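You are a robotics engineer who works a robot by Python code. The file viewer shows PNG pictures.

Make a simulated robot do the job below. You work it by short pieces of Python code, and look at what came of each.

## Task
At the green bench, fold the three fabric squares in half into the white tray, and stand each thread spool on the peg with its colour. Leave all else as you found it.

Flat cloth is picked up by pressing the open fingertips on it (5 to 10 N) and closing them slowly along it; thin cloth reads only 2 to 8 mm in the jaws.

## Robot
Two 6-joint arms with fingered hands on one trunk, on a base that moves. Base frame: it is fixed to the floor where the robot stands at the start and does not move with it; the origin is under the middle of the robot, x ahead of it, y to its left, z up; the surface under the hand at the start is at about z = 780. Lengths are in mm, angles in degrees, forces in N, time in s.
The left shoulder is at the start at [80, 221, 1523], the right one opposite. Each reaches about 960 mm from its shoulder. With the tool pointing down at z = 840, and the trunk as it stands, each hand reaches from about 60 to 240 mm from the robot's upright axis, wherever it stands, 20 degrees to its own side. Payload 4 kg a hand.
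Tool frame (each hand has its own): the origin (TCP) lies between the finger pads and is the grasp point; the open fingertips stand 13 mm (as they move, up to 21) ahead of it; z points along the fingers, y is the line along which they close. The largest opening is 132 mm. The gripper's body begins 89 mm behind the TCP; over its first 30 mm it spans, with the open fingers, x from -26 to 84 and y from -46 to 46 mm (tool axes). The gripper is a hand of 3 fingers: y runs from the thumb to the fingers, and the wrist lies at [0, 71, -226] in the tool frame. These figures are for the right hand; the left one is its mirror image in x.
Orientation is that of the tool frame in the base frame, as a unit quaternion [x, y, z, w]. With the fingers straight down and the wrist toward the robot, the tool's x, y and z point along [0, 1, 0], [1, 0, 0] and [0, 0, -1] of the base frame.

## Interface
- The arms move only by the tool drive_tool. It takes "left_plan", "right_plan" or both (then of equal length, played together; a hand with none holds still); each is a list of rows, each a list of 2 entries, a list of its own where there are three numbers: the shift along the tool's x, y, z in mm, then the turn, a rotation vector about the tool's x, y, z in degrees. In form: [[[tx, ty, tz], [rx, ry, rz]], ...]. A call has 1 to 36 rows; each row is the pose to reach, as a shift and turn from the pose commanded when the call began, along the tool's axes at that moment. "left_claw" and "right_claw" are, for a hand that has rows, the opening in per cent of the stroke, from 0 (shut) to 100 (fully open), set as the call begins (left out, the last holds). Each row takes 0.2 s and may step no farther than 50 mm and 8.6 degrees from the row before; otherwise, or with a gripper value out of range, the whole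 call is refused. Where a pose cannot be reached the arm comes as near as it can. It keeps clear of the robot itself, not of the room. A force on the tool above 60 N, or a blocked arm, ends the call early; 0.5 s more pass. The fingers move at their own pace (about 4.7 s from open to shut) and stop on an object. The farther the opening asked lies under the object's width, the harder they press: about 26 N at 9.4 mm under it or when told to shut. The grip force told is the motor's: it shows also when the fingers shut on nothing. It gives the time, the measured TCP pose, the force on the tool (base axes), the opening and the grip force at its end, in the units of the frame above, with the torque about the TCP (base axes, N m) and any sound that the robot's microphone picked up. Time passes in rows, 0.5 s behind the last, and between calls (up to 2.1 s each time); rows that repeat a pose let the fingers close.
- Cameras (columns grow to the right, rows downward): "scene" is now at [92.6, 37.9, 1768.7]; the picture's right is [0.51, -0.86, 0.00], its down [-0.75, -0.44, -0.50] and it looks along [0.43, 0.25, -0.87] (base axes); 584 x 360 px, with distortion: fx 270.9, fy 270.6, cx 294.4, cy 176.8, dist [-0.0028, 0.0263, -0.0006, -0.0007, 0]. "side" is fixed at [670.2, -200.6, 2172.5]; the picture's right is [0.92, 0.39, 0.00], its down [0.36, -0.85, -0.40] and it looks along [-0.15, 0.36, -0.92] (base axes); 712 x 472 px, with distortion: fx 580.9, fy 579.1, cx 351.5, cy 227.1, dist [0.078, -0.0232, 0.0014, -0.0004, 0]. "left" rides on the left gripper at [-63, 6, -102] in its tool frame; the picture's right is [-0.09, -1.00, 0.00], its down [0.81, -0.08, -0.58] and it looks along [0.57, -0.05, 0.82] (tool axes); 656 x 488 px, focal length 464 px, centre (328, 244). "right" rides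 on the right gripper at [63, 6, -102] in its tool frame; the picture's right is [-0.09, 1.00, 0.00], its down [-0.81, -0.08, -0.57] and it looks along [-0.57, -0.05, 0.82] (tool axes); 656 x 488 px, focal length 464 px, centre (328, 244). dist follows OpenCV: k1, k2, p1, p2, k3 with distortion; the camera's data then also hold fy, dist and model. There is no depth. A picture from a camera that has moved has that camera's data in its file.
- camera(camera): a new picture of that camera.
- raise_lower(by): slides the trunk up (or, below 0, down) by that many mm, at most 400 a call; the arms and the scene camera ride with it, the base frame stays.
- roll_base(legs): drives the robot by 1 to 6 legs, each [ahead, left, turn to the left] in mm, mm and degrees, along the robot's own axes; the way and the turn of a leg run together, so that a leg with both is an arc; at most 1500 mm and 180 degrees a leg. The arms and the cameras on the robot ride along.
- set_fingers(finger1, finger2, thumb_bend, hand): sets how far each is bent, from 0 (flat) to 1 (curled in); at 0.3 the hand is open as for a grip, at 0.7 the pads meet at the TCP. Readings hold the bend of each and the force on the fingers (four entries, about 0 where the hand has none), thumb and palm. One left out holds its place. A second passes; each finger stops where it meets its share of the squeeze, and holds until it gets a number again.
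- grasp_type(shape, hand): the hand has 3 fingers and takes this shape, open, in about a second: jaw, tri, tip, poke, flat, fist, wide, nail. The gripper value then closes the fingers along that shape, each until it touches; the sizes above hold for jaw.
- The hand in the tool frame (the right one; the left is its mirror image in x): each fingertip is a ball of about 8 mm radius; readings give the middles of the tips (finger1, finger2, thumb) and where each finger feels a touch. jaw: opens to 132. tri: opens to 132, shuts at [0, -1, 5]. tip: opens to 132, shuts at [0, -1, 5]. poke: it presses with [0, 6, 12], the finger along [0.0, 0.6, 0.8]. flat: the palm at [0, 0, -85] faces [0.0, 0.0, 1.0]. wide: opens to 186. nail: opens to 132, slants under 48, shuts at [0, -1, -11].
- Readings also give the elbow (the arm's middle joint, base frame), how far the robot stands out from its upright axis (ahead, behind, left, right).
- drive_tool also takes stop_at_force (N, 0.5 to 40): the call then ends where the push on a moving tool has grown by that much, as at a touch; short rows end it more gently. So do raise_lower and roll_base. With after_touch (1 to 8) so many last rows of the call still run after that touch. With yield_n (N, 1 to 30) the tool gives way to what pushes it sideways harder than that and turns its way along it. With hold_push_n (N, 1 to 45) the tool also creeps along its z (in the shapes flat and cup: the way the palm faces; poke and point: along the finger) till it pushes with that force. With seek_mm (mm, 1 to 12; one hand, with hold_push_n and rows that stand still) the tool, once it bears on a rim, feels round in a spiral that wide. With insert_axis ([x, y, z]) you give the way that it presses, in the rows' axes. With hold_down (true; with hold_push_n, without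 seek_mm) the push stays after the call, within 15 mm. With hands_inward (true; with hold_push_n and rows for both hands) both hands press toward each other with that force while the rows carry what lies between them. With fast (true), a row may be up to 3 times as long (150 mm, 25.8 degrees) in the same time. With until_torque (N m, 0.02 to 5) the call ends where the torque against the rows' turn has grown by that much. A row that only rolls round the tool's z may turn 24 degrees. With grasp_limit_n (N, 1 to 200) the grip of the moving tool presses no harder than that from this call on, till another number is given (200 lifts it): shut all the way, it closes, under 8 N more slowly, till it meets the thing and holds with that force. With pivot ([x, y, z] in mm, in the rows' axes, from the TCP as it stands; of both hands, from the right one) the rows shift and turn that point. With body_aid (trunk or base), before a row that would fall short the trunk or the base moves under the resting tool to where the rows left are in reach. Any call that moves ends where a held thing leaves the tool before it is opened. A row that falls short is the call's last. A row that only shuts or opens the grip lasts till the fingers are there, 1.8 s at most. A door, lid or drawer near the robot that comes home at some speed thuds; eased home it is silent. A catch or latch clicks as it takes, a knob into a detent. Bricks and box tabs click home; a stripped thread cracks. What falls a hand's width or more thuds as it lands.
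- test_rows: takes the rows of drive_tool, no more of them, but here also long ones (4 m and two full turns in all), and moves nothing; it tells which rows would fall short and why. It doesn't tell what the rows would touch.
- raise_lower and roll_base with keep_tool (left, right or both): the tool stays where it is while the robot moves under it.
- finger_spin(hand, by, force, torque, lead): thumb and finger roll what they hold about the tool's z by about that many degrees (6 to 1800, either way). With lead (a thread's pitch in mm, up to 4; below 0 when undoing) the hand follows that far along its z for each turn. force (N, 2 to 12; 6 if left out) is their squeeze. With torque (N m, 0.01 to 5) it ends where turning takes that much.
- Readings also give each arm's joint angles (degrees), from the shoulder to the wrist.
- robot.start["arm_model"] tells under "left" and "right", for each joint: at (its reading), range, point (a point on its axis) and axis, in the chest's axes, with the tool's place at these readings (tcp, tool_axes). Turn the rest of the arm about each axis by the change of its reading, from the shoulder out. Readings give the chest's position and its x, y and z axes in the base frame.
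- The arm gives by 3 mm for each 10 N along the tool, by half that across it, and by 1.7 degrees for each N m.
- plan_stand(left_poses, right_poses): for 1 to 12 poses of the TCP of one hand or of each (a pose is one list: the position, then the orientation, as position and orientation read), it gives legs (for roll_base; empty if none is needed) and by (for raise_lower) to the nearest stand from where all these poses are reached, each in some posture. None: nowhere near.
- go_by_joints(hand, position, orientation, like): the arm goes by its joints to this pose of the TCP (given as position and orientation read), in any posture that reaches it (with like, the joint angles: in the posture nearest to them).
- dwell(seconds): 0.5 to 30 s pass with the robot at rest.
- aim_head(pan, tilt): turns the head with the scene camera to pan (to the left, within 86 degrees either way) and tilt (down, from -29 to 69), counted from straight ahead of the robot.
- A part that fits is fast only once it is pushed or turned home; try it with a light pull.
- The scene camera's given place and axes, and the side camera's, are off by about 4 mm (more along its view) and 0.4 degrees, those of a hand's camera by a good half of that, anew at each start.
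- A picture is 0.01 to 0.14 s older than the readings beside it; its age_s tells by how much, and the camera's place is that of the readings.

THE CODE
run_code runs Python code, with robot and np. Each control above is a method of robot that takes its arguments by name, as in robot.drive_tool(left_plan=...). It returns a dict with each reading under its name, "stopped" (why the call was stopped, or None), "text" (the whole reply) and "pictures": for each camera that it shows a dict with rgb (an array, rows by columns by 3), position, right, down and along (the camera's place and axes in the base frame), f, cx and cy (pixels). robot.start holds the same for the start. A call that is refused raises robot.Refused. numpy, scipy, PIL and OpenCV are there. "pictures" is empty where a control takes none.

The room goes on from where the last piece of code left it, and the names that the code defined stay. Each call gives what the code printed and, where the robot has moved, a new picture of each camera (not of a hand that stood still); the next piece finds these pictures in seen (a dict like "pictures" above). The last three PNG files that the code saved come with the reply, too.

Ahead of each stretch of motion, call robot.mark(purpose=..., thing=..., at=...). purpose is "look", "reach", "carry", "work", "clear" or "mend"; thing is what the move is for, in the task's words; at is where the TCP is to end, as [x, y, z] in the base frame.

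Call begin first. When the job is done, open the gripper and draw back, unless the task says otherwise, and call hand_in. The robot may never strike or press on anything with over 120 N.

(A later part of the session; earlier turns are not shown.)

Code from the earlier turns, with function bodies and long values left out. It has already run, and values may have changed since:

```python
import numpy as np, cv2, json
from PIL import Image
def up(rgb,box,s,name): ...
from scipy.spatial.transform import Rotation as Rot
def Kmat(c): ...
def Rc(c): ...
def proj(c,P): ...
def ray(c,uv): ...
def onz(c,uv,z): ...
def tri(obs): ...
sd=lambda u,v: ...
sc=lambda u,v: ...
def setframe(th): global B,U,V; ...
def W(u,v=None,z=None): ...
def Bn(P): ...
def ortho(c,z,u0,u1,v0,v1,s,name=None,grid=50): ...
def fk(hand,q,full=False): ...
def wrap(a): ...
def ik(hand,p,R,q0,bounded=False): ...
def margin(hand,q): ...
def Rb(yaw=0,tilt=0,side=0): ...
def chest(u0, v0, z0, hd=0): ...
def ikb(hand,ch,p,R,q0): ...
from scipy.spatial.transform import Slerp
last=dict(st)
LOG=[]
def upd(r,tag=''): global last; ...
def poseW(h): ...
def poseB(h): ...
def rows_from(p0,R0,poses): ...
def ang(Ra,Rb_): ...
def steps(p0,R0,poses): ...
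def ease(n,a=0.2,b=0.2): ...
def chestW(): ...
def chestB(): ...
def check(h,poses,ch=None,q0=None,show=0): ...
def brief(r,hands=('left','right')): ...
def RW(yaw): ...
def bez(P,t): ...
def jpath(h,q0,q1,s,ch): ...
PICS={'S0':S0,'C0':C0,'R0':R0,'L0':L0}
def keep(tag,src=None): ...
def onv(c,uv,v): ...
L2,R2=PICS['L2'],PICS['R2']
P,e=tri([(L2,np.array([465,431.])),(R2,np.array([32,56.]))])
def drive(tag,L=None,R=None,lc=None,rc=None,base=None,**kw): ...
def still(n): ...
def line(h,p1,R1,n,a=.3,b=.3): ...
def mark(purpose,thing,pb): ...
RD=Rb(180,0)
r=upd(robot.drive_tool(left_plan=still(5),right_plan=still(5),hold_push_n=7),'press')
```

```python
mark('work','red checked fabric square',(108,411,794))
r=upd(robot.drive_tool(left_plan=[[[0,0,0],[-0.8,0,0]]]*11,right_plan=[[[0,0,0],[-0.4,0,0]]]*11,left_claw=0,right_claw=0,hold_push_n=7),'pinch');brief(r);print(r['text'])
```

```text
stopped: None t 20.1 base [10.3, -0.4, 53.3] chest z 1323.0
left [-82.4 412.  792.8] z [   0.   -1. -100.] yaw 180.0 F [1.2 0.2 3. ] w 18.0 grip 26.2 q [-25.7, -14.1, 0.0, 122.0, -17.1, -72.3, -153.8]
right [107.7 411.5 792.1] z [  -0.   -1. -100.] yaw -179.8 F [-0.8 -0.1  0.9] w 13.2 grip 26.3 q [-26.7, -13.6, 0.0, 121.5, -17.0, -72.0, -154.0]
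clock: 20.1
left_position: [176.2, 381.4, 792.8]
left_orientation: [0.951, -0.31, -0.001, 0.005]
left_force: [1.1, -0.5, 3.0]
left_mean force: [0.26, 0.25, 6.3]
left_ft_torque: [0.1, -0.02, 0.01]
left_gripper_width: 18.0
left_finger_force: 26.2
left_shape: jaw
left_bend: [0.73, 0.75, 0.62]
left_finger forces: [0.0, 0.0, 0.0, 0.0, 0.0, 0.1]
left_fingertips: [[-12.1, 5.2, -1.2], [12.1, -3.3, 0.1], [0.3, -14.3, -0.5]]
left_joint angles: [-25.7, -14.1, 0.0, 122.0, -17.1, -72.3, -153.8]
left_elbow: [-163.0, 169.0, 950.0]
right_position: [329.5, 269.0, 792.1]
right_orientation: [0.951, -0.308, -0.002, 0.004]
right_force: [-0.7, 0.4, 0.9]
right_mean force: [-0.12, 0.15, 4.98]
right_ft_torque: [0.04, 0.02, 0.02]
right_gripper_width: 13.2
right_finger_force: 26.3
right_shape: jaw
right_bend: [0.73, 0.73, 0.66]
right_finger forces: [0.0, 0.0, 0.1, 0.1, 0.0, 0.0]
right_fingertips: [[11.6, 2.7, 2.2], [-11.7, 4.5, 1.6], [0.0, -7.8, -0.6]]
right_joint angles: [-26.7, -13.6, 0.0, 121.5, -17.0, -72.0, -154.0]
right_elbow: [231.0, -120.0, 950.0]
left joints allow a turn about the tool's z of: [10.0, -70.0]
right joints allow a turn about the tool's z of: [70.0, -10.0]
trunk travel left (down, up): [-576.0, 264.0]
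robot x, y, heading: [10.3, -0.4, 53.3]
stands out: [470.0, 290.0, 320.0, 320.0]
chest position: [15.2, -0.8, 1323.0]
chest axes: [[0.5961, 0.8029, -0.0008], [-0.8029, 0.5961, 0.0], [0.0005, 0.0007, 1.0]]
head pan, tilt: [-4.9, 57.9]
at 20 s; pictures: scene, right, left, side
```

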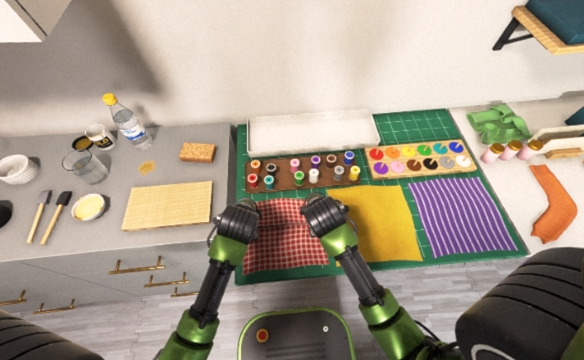

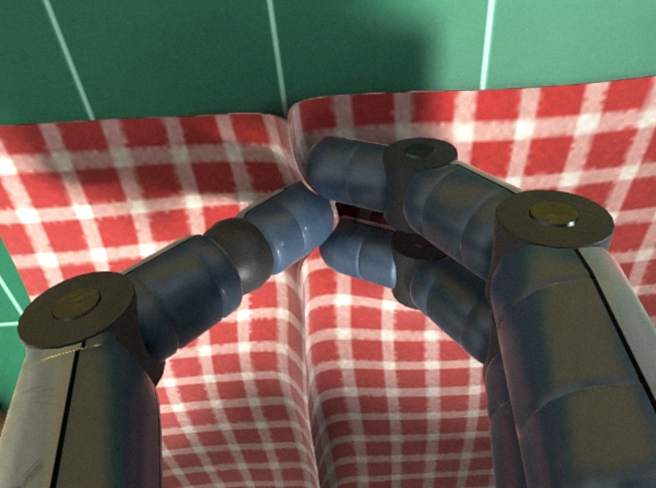

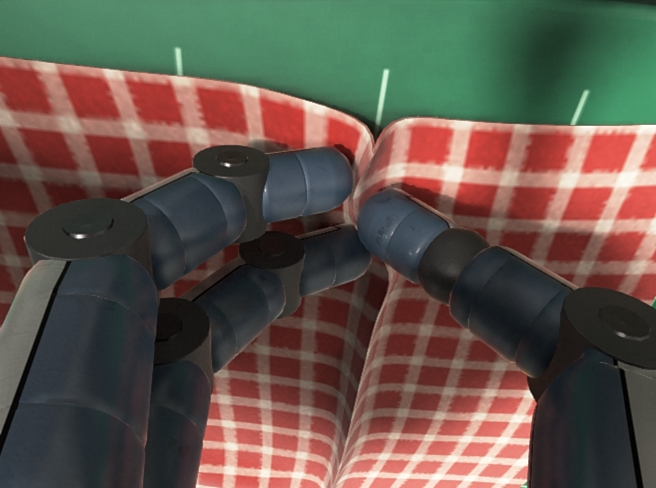

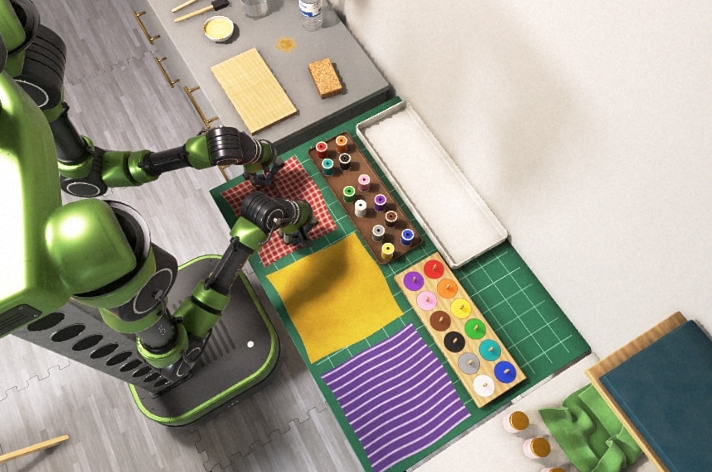

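```python
keep('3')
up(seen['right']['rgb'],(180,60,480,488),3,'a.png');up(seen['left']['rgb'],(220,60,520,488),3,'b.png');up(seen['side']['rgb'],(200,120,380,290),6,'c.png')
```

```text
at 20 s; pictures: a.png, b.png, c.png
```

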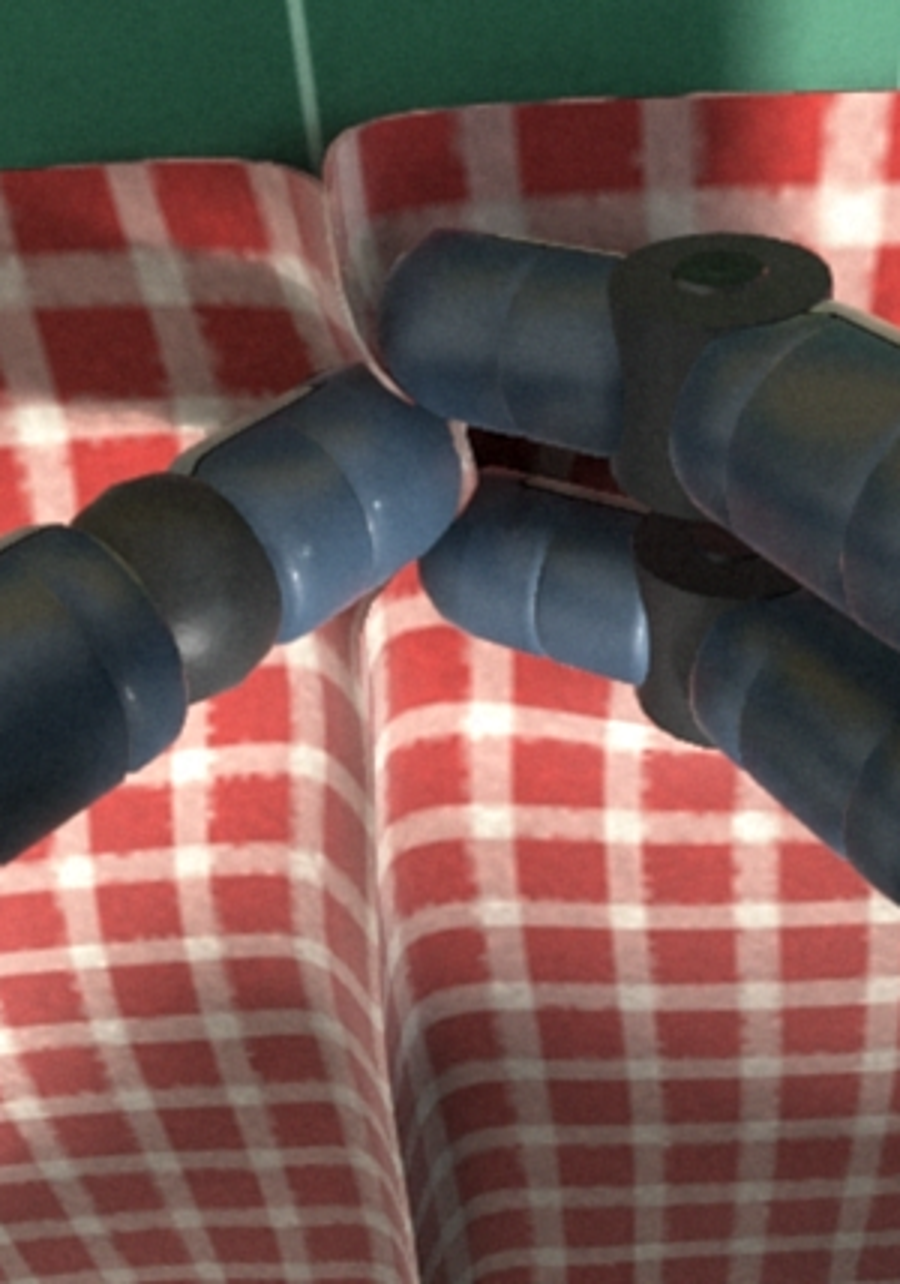

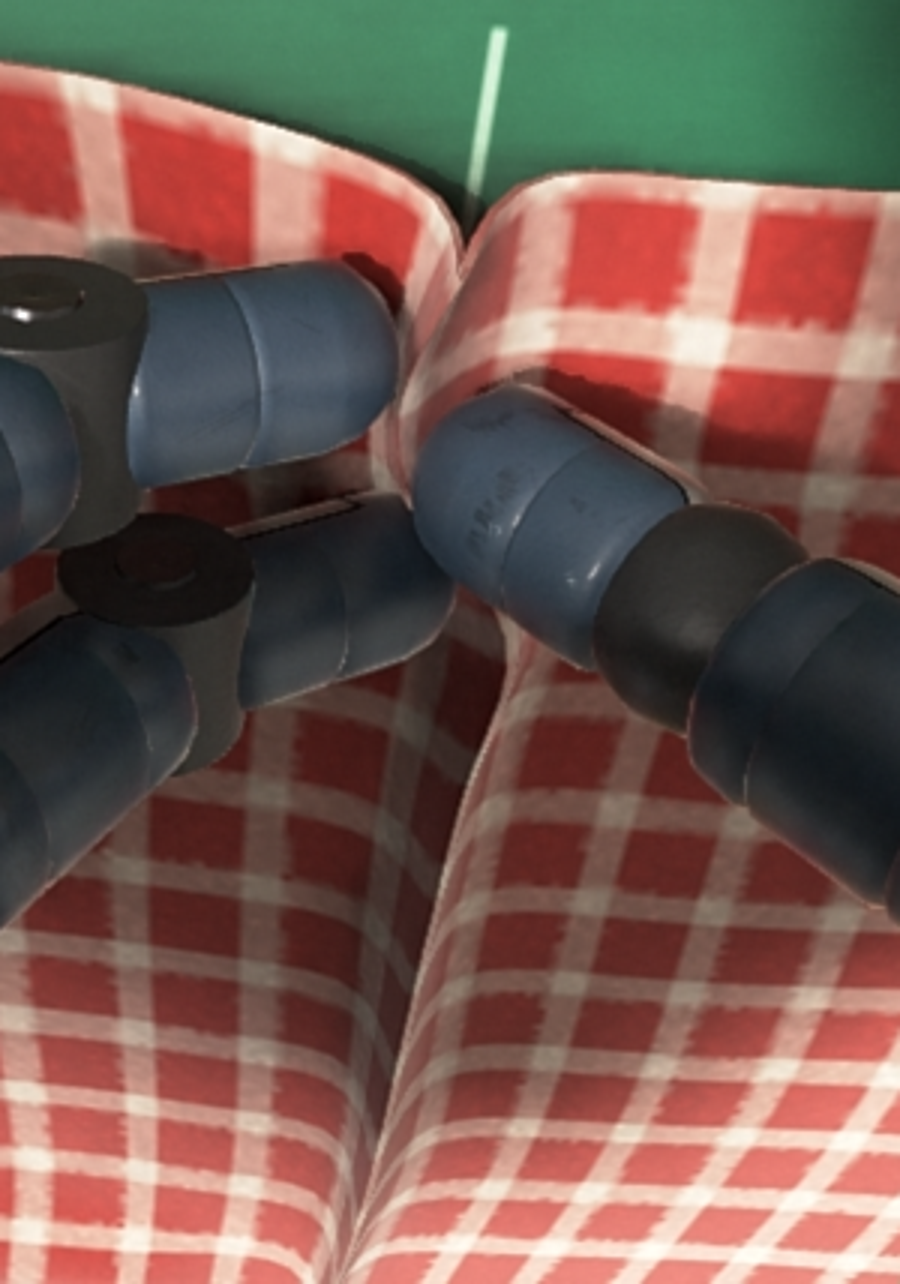

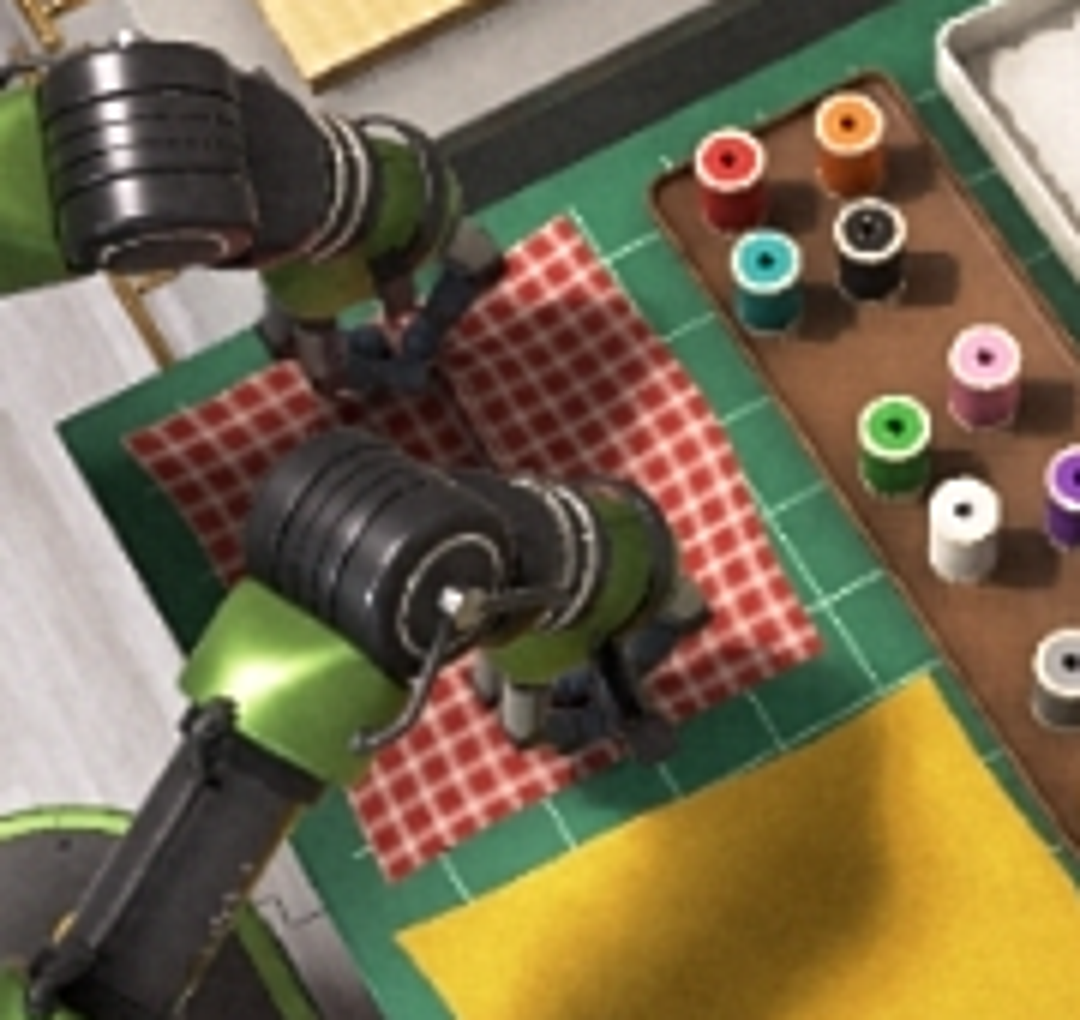

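```python
def curve(ctrl,t0,t1,n,a=.25,b=.25,yaw=180):
    ts=np.linspace(0,1,400);P=np.array([bez(ctrl,t) for t in ts]);d=np.r_[0,np.cumsum(np.linalg.norm(np.diff(P,axis=0),axis=1))];d/=d[-1]
    return [(bez(ctrl,np.interp(s,d,ts)),Rb(yaw,t0+(t1-t0)*s)) for s in ease(n,a,b)]
pl,_=poseB('left');pr,_=poseB('right')
PL=curve([pl,pl+[0,0,110],[-80,430,955],[-78,470,965]],-.6,8,11)
PR=curve([pr,pr+[0,0,110],[113,430,955],[115,470,965]],-.4,8,11)
print(check('left',PL)[:2],check('right',PR)[:2])
mark('carry','red checked fabric square',(115,470,965))
r=drive('lift',PL,PR);brief(r)
```

```text
(np.float64(8.0), np.float64(0.0)) (np.float64(7.2), np.float64(0.0))
stopped: None t 23.0 base [10.3, -0.5, 53.3] chest z 1323.1
left [-77.1 470.8 964.8] z [  0.  13. -99.] yaw 179.7 F [ 4.1 -0.2 -0.5] w 8.7 grip 25.8 q [-24.3, 2.2, 0.0, 136.0, -17.8, -93.2, -163.9]
right [114.6 469.2 965.2] z [  0.  14. -99.] yaw 179.8 F [-3.9 -0.4 -0.1] w 7.2 grip 26.2 q [-23.8, 1.7, 0.0, 136.5, -17.5, -92.5, -164.8]
at 23 s; pictures: scene, right, left, side
```

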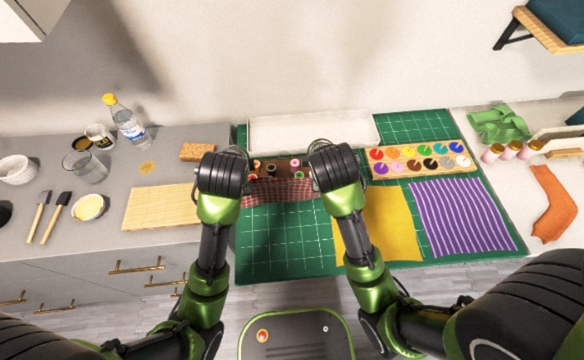

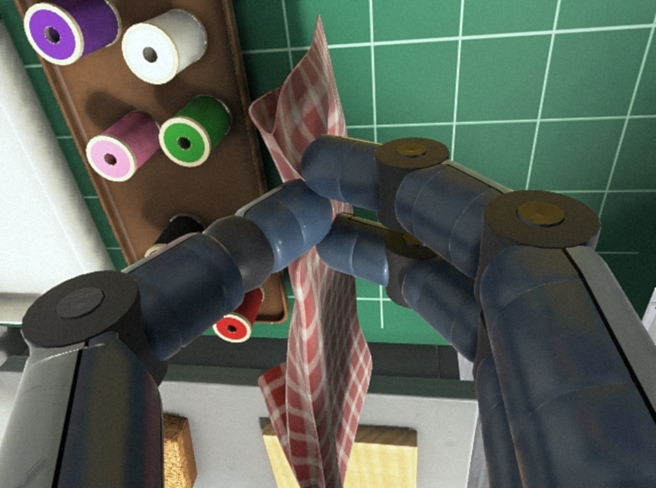

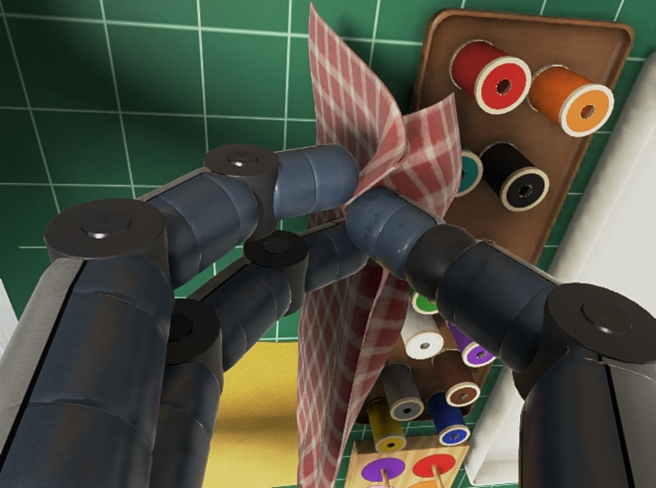

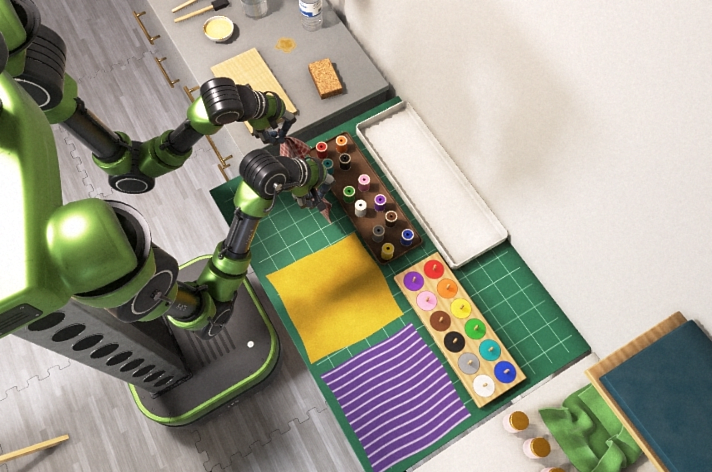

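```python
keep('4');L4,R4,S4,C4=[PICS[k+'4'] for k in 'LRSC']
for nm,o in [('left far',[(L4,(455,93)),(R4,(259,377))]),('left near',[(L4,(311,3)),(R4,(371,352))]),('right near',[(R4,(319,15)),(S4,(330,222))]),('right far',[(R4,(249,103)),(S4,(332,212))])]:
    P,e=tri([(c,np.array(u,float)) for c,u in o]);print(nm,Bn(P),e)
up(S4['rgb'],(240,100,380,240),7,'a.png');up(C4['rgb'],(210,140,350,230),8,'b.png')
print(last['left_fingertips'],last['right_fingertips'])
```

```text
left far [-79.7 547.8 861.9] [array([9.6, 2. ]), array([ 6.2, -1.7])]
left near [-105.9  478.6  813.1] [array([-2. , -0.2]), array([-1.2,  0.1])]
right near [152.4 478.7 898.5] [array([-0.2,  0. ]), array([-0.,  0.])]
right far [140.4 492.7 932.2] [array([  9.1, -18.6]), array([ 0.1, -2.5])]
[[-12.3, 3.3, 1.4], [11.9, -2.7, 4.0], [-0.3, -12.0, 0.5]] [[12.5, 0.6, 3.2], [-11.8, 2.7, 2.4], [-0.4, -8.9, -0.1]]
at 23 s; pictures: a.png, b.png
```

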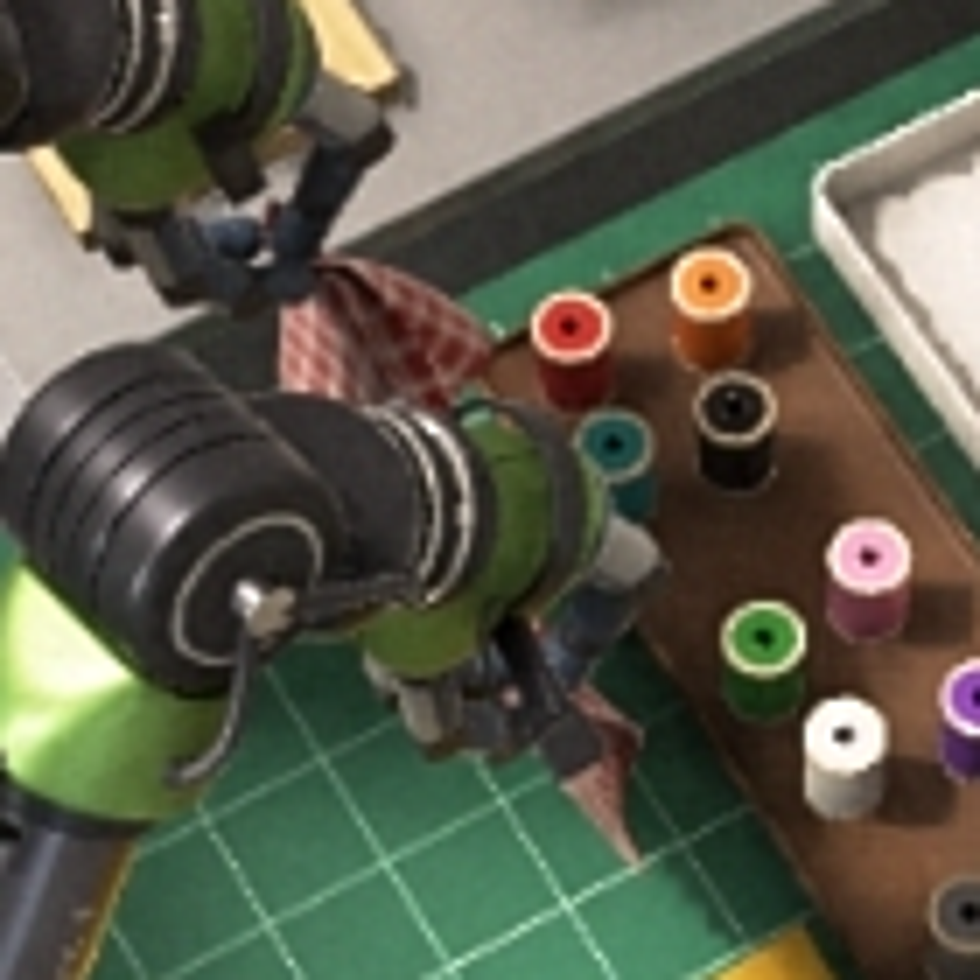

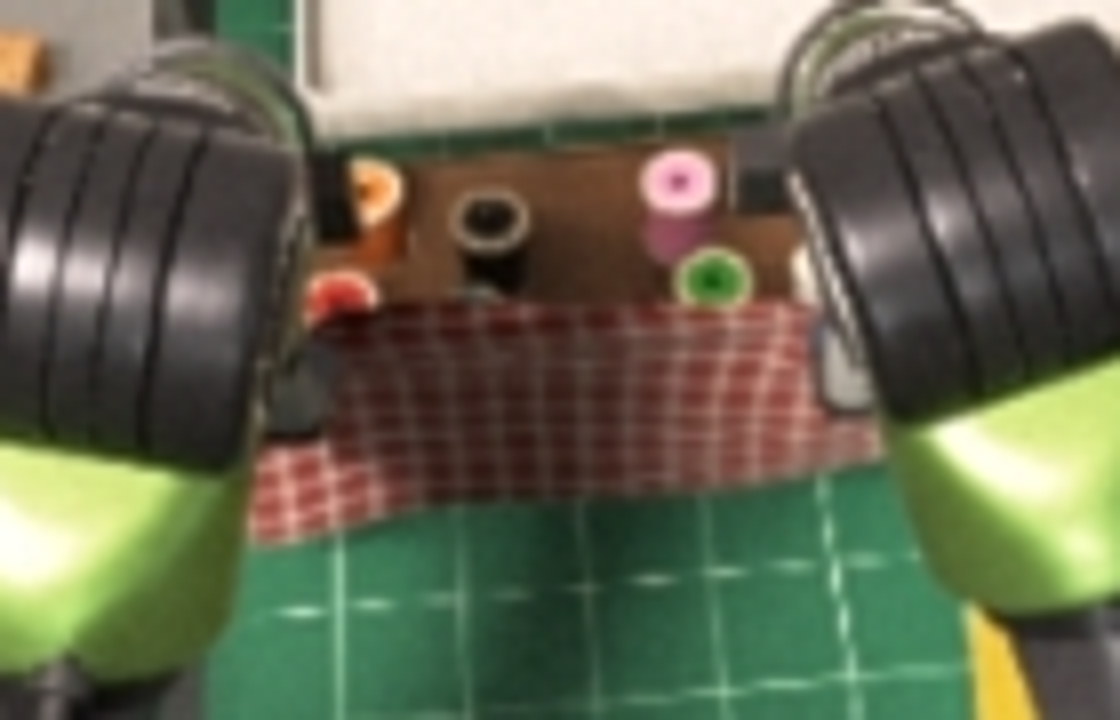

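```python
def onsphere(c,uv,cen,rad):
    d=Bn(ray(c,uv))[0];o=Bn(c['position']);m=o-cen;b=m@d;disc=b*b-(m@m-rad**2)
    return o+d*(-b+np.sqrt(max(disc,0)))
pl,_=poseB('left');pr,_=poseB('right')
for rad in(120,128):
  for nm,c,uv,p in [('Lnear',L4,(311,3),pl),('Lfar',L4,(455,93),pl),('Rnear',R4,(319,15),pr),('Rfar',R4,(249,103),pr)]:
    P=onsphere(c,uv,p,rad);print(rad,nm,P,'side',proj(S4,W(P)),'R',proj(R4,W(P)),'L',proj(L4,W(P)),'C',proj(C4,W(P)))
print(onv(C4,[(210+260/8,140+545/8),(210+580/8,140+500/8),(210+880/8,140+458/8)],470))
# tray from side and scene
ortho(S4,810,-140,440,660,900,2.4,'a.png',grid=25);ortho(C4,810,-140,440,660,900,2.4,'b.png',grid=25)
Image.fromarray(np.vstack([np.array(Image.open('a.png')),np.array(Image.open('b.png'))])).save('a.png')
ortho(S4,783,-140,440,660,900,2.4,'b.png',grid=25)
```

```text
120 Lnear [-111.   475.6  849.8] side [[278.9 151.5]] R [[370.9 395. ]] L [[311.   3.]] C [[238.5 204.9]]
120 Lfar [-82.  540.5 867.3] side [[305.4 145.2]] R [[273.9 384.3]] L [[455.  93.]] C [[247.4 182.2]]
120 Rnear [145.1 487.  850.5] side [[332.1 225.9]] R [[319.  15.]] L [[302.8 390.3]] C [[323.9 194.1]]
120 Rfar [111.4 522.7 857.8] side [[337.5 207.4]] R [[249. 103.]] L [[357.7 365.7]] C [[311.5 183.6]]
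128 Lnear [-109.8  476.5  841.2] side [[279.8 153.4]] R [[370.3 384.3]] L [[311.   3.]] C [[239.4 205.8]]
128 Lfar [-79.8 543.9 859.7] side [[307.2 146.8]] R [[271.3 373.3]] L [[455.  93.]] C [[248.5 182.5]]
128 Rnear [143.8 488.4 842.1] side [[332.4 226.6]] R [[319.  15.]] L [[303.8 379.7]] C [[323.2 195. ]]
128 Rfar [109.  525.4 850.3] side [[338.  207.5]] R [[249. 103.]] L [[359.9 354.8]] C [[310.4 184.2]]
[[-101.1  470.   837.2]
 [  18.8  470.   851.9]
 [ 129.5  470.   865.2]]
at 23 s; pictures: a.png, b.png
```

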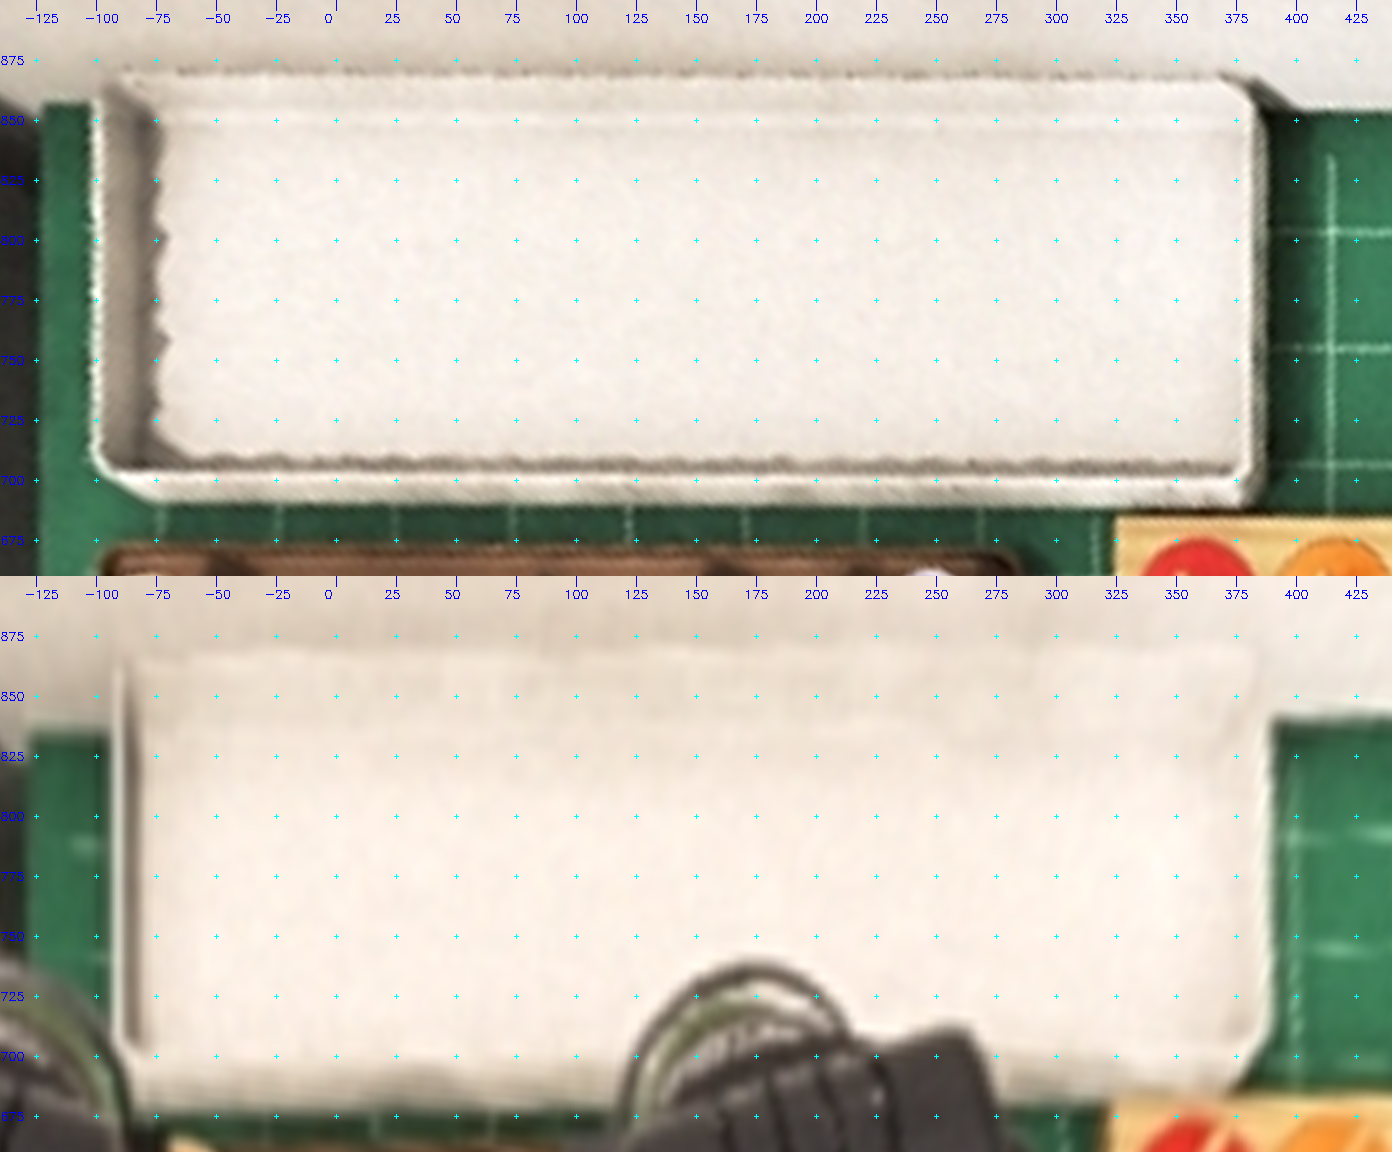

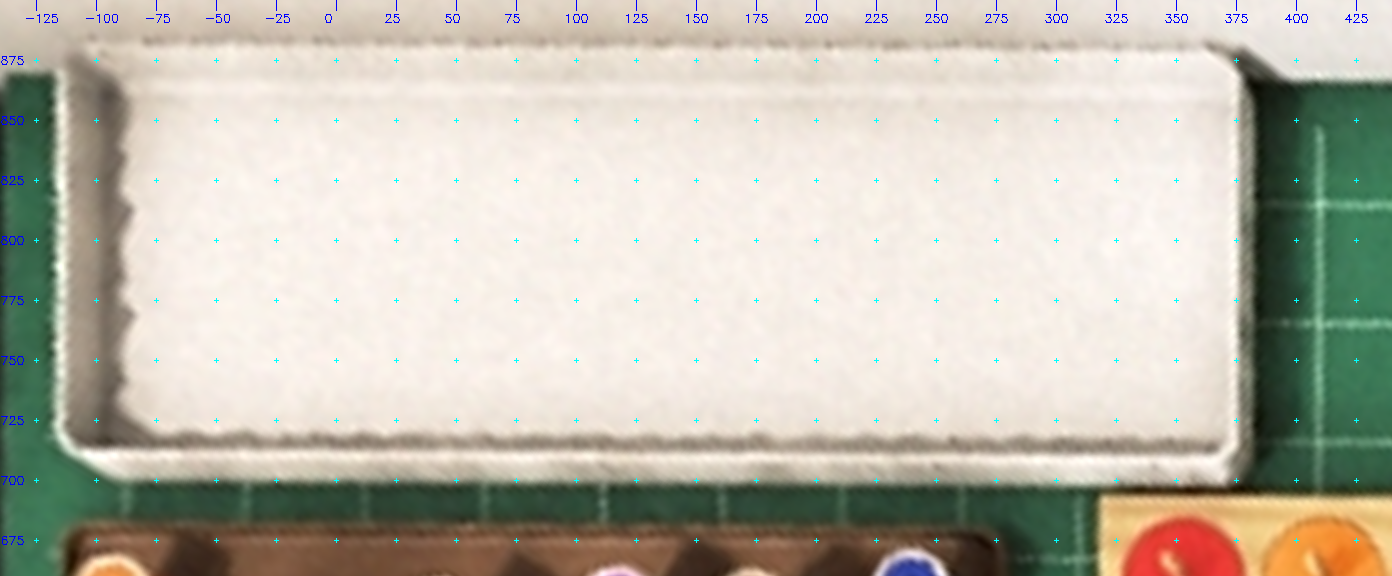

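```python
def pair(ctrl,half,t1,n,a=.25,b=.25,yawL=180,yawR=180):
    # ctrl: control points of the middle between the hands after the present one
    out=[]
    for h,sg,yw in(('left',-1,yawL),('right',1,yawR)):
        p0,R0=poseB(h);c=[p0]+[np.array(k,float)+[sg*half,0,0] for k in ctrl]
        ts=np.linspace(0,1,400);P=np.array([bez(c,t) for t in ts]);d=np.r_[0,np.cumsum(np.linalg.norm(np.diff(P,axis=0),axis=1))];d/=d[-1]
        sl=Slerp([0,1],Rot.from_matrix([R0,Rb(yw,t1)]))
        out.append([(bez(c,np.interp(s,d,ts)),sl(min(s,1)).as_matrix()) for s in ease(n,a,b)])
    return out
PL,PR=pair([(25,540,1005),(48,770,1010),(48,782,925)],94.5,15,15,.2,.35,yawR=177)
for p,R in PR: print(p)
print(check('left',PL)[:2],check('right',PR)[:2],check('right',PR)[2][-1])
mark('carry','red checked fabric square',PR[-1][0])
r=drive('carry',PL,PR);brief(r)
```

```text
[115.2 477.3 969.3]
[116.6 494.6 976. ]
[118.8 520.8 983. ]
[121.3 548.9 988. ]
[123.8 577.2 991.2]
[126.5 605.7 992.7]
[129.1 634.2 992.6]
[131.8 662.6 990.7]
[134.4 690.8 986.7]
[137.  718.5 980. ]
[139.4 744.5 969.7]
[141.1 763.8 956.8]
[142.1 775.4 943.2]
[142.4 780.5 931.9]
[142.5 782.  925. ]
(np.float64(5.2), np.float64(0.0)) (np.float64(3.5), np.float64(0.0)) [ -10.3   35.1    0.    75.7  -11.9  -57.1 -165.6]
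stopped: None t 26.9 base [10.3, -0.5, 53.3] chest z 1323.1
left [-47.9 782.3 926.2] z [  0.  26. -97.] yaw -179.7 F [ 3.2  0.1 -0.4] w 8.1 grip 26.3 q [-15.4, 36.1, 0.0, 74.7, -15.6, -57.6, -162.0]
right [142.4 782.7 925.1] z [ -0.  26. -97.] yaw 176.8 F [-3.4 -0.3  0.3] w 7.2 grip 25.9 q [-10.1, 34.4, 0.0, 77.5, -11.5, -57.7, -165.9]
at 27 s; pictures: scene, right, left, side
```

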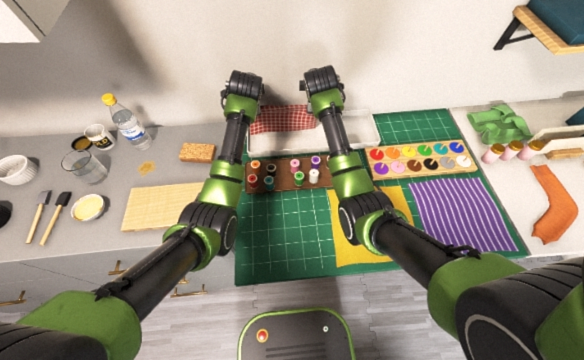

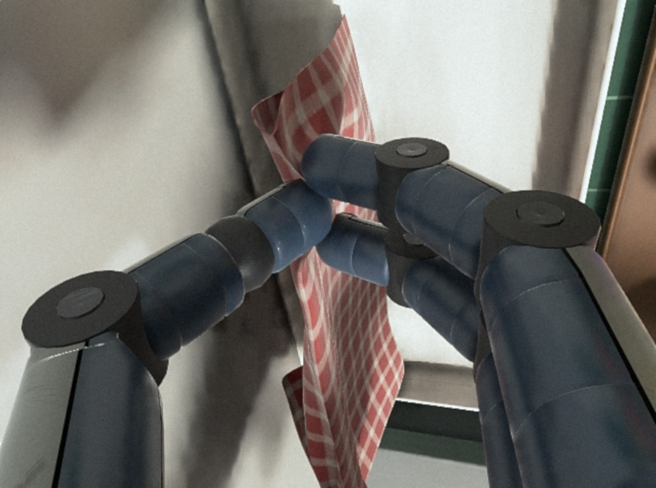

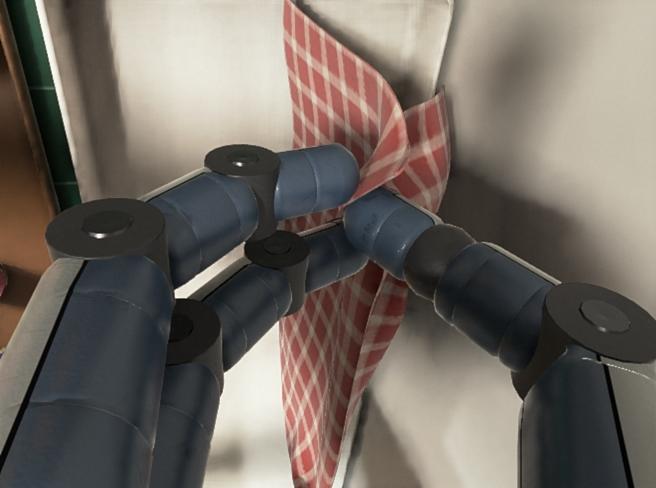

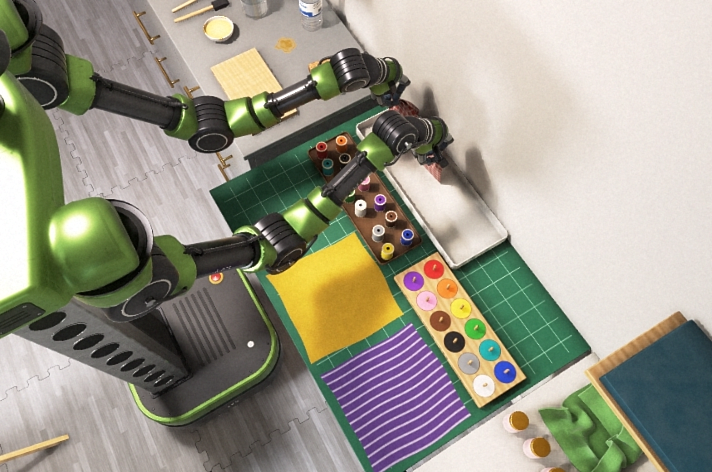

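```python
keep('5');L5,R5,S5,C5=[PICS[k+'5'] for k in 'LRSC']
pl,_=poseB('left');pr,_=poseB('right')
for rad in(124,):
  for nm,c,uv,p in [('Lnear',L5,(285,-4),pl),('Lfar',L5,(444,88),pl),('Rnear',R5,(344,14),pr),('Rfar',R5,(252,106),pr)]:
    P=onsphere(c,uv,p,rad);print(rad,nm,P,'side',proj(S5,W(P)),'R',proj(R5,W(P)),'L',proj(L5,W(P)),'C',proj(C5,W(P)))
def overlay(c,polys,name,s=2):
    im=np.ascontiguousarray(np.array(Image.fromarray(c['rgb']).resize((c['rgb'].shape[1]*s,c['rgb'].shape[0]*s),Image.BICUBIC)))
    for P,col in polys:
        P=np.array(P,float);Q=np.vstack([np.linspace(P[i],P[i+1],20) for i in range(len(P)-1)])
        ok=((W(Q)-c['position'])@Rc(c)[2])>20
        p=(proj(c,W(Q))+.5)*s-.5
        for i in range(len(p)-1):
            if ok[i] and ok[i+1] and abs(p[i:i+2]).max()<5000: cv2.line(im,tuple(np.round(p[i]).astype(int).tolist()),tuple(np.round(p[i+1]).astype(int).tolist()),col,1)
    Image.fromarray(im).save(name)
rect=lambda u0,u1,v0,v1,z:[(u0,v0,z),(u1,v0,z),(u1,v1,z),(u0,v1,z),(u0,v0,z)]
TR=[(rect(-95,388,700,866,812),(0,0,255)),(rect(-90,383,704,861,783),(0,200,0))]
overlay(L5,TR,'a.png');overlay(R5,TR,'b.png');up(C5['rgb'],(210,60,390,170),7,'c.png')
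```

```text
124 Lnear [-83.  791.3 807.6] side [[385.5 116.1]] R [[402.8 389.3]] L [[285.  -4.]] C [[249.2 132.6]]
124 Lfar [-53.5 861.9 831.3] side [[413.4 107.6]] R [[295.4 378. ]] L [[444.  88.]] C [[256.1 113.6]]
124 Rnear [170.4 803.6 806.1] side [[440.8 183.4]] R [[344.  14.]] L [[285.1 379.6]] C [[316.8 125.6]]
124 Rfar [137.6 849.9 821. ] side [[449.  163.4]] R [[252. 106.]] L [[356.1 356.6]] C [[306.9 114.4]]
at 27 s; pictures: a.png, b.png, c.png
```

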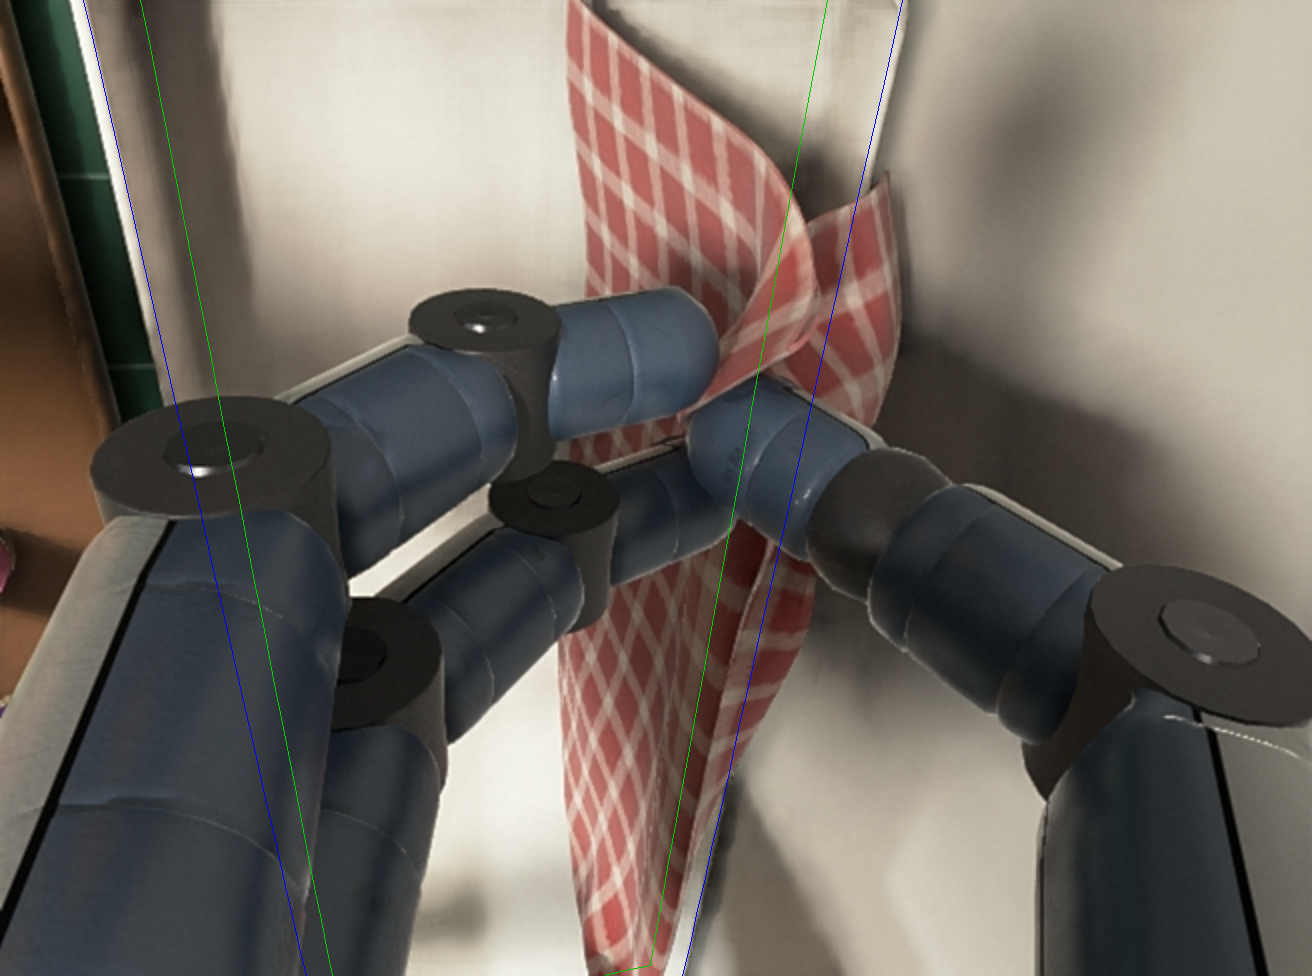

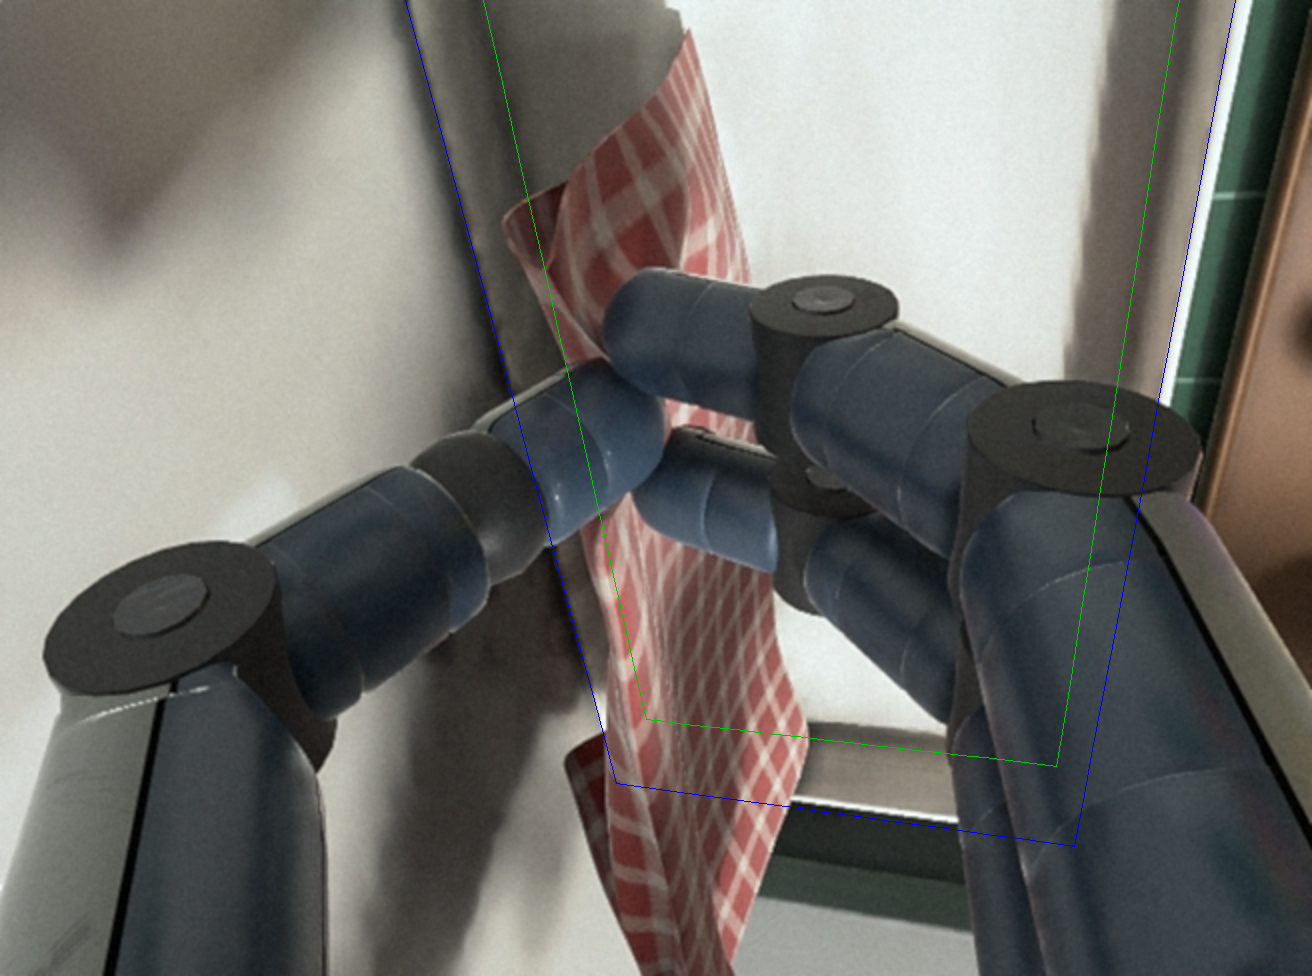

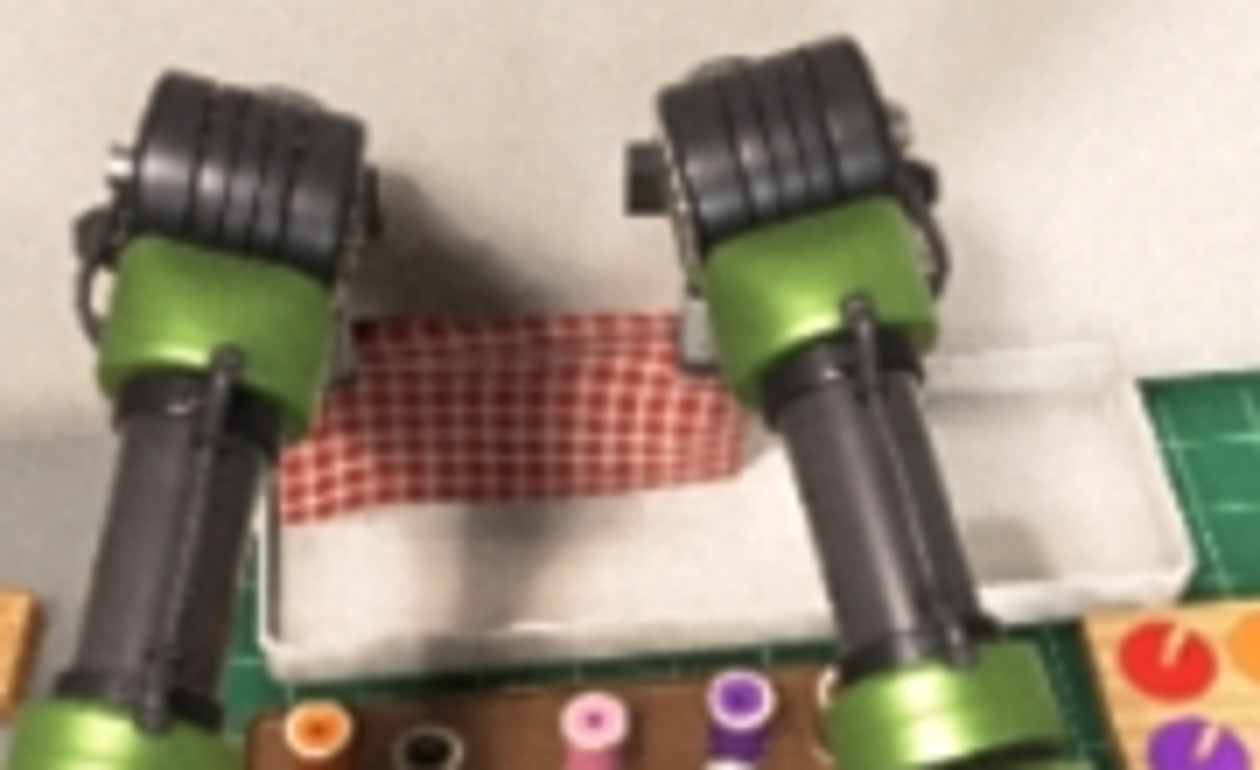

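```python
def ontool(c,h_pose,uv,x):
    p,R=h_pose;d=(Bn(ray(c,uv))@R);o=(Bn(c['position'])-p)@R;t=(x-o[0])/d[:,0];return o+d*t[:,None]
pr=poseB('right')
print('shut: DIP,PIP caps',ontool(R5,pr,[(411,149),(540,211)],21))
print('thumb PIP cap',ontool(R5,pr,[(80,302)],10),'DIP',ontool(R5,pr,[(238,250)],0))
print('finger outline',ontool(R5,pr,[(325,135),(375,142),(445,160),(505,192),(600,250),(655,370)],12))
r2=[r for t,r in LOG if t=='head'][0];pp=(Bn(r2['right_position']),B.T@Rot.from_quat(r2['right_orientation']).as_matrix())
print('open 53: DIP,PIP',ontool(R2,pp,[(549,144),(675,222)],21), 'thumb DIP',ontool(R2,pp,[(152,255)],0),'PIP',ontool(R2,pp,[(0,330)],10))
```

```text
shut: DIP,PIP caps [[ 21.   19.4  -7.7]
 [ 21.   36.3 -36.2]]
thumb PIP cap [[ 10.  -45.3 -37.9]] DIP [[  0.  -22.3 -10.6]]
finger outline [[ 12.   -0.3  27.2]
 [ 12.   13.6  18.9]
 [ 12.   29.6   4.1]
 [ 12.   38.7 -13.8]
 [ 12.   48.  -36.2]
 [ 12.   42.8 -62. ]]
open 53: DIP,PIP [[ 21.   47.2 -11.6]
 [ 21.   54.  -42.6]] thumb DIP [[  0.  -43.7 -10.3]] PIP [[ 10.  -57.  -44.1]]
at 27 s; pictures: none, as the robot has not moved
```

```python
PL,PR=pair([(54,808,918),(54,819,905)],94,20,5,.3,.4,yawR=177)
print(check('left',PL)[:2],check('right',PR)[:2])
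mark('work','red checked fabric square',PR[-1][0])
r=drive('hem',PL,PR);brief(r)
```

```text
(np.float64(10.2), np.float64(0.0)) (np.float64(6.6), np.float64(0.0))
stopped: None t 28.8 base [10.3, -0.5, 53.3] chest z 1323.1
left [-40.2 819.4 904.4] z [ -0.  34. -94.] yaw 179.7 F [ 2.3 -0.2 -0.7] w 8.1 grip 26.0 q [-15.6, 38.7, 0.0, 64.3, -19.8, -45.4, -158.1]
right [148.5 819.3 905.2] z [ -0.  35. -94.] yaw 177.2 F [-3.  -0.3  0.2] w 7.2 grip 25.8 q [-9.2, 36.2, 0.0, 68.8, -12.9, -45.8, -164.6]
at 29 s; pictures: scene, right, left, side
```

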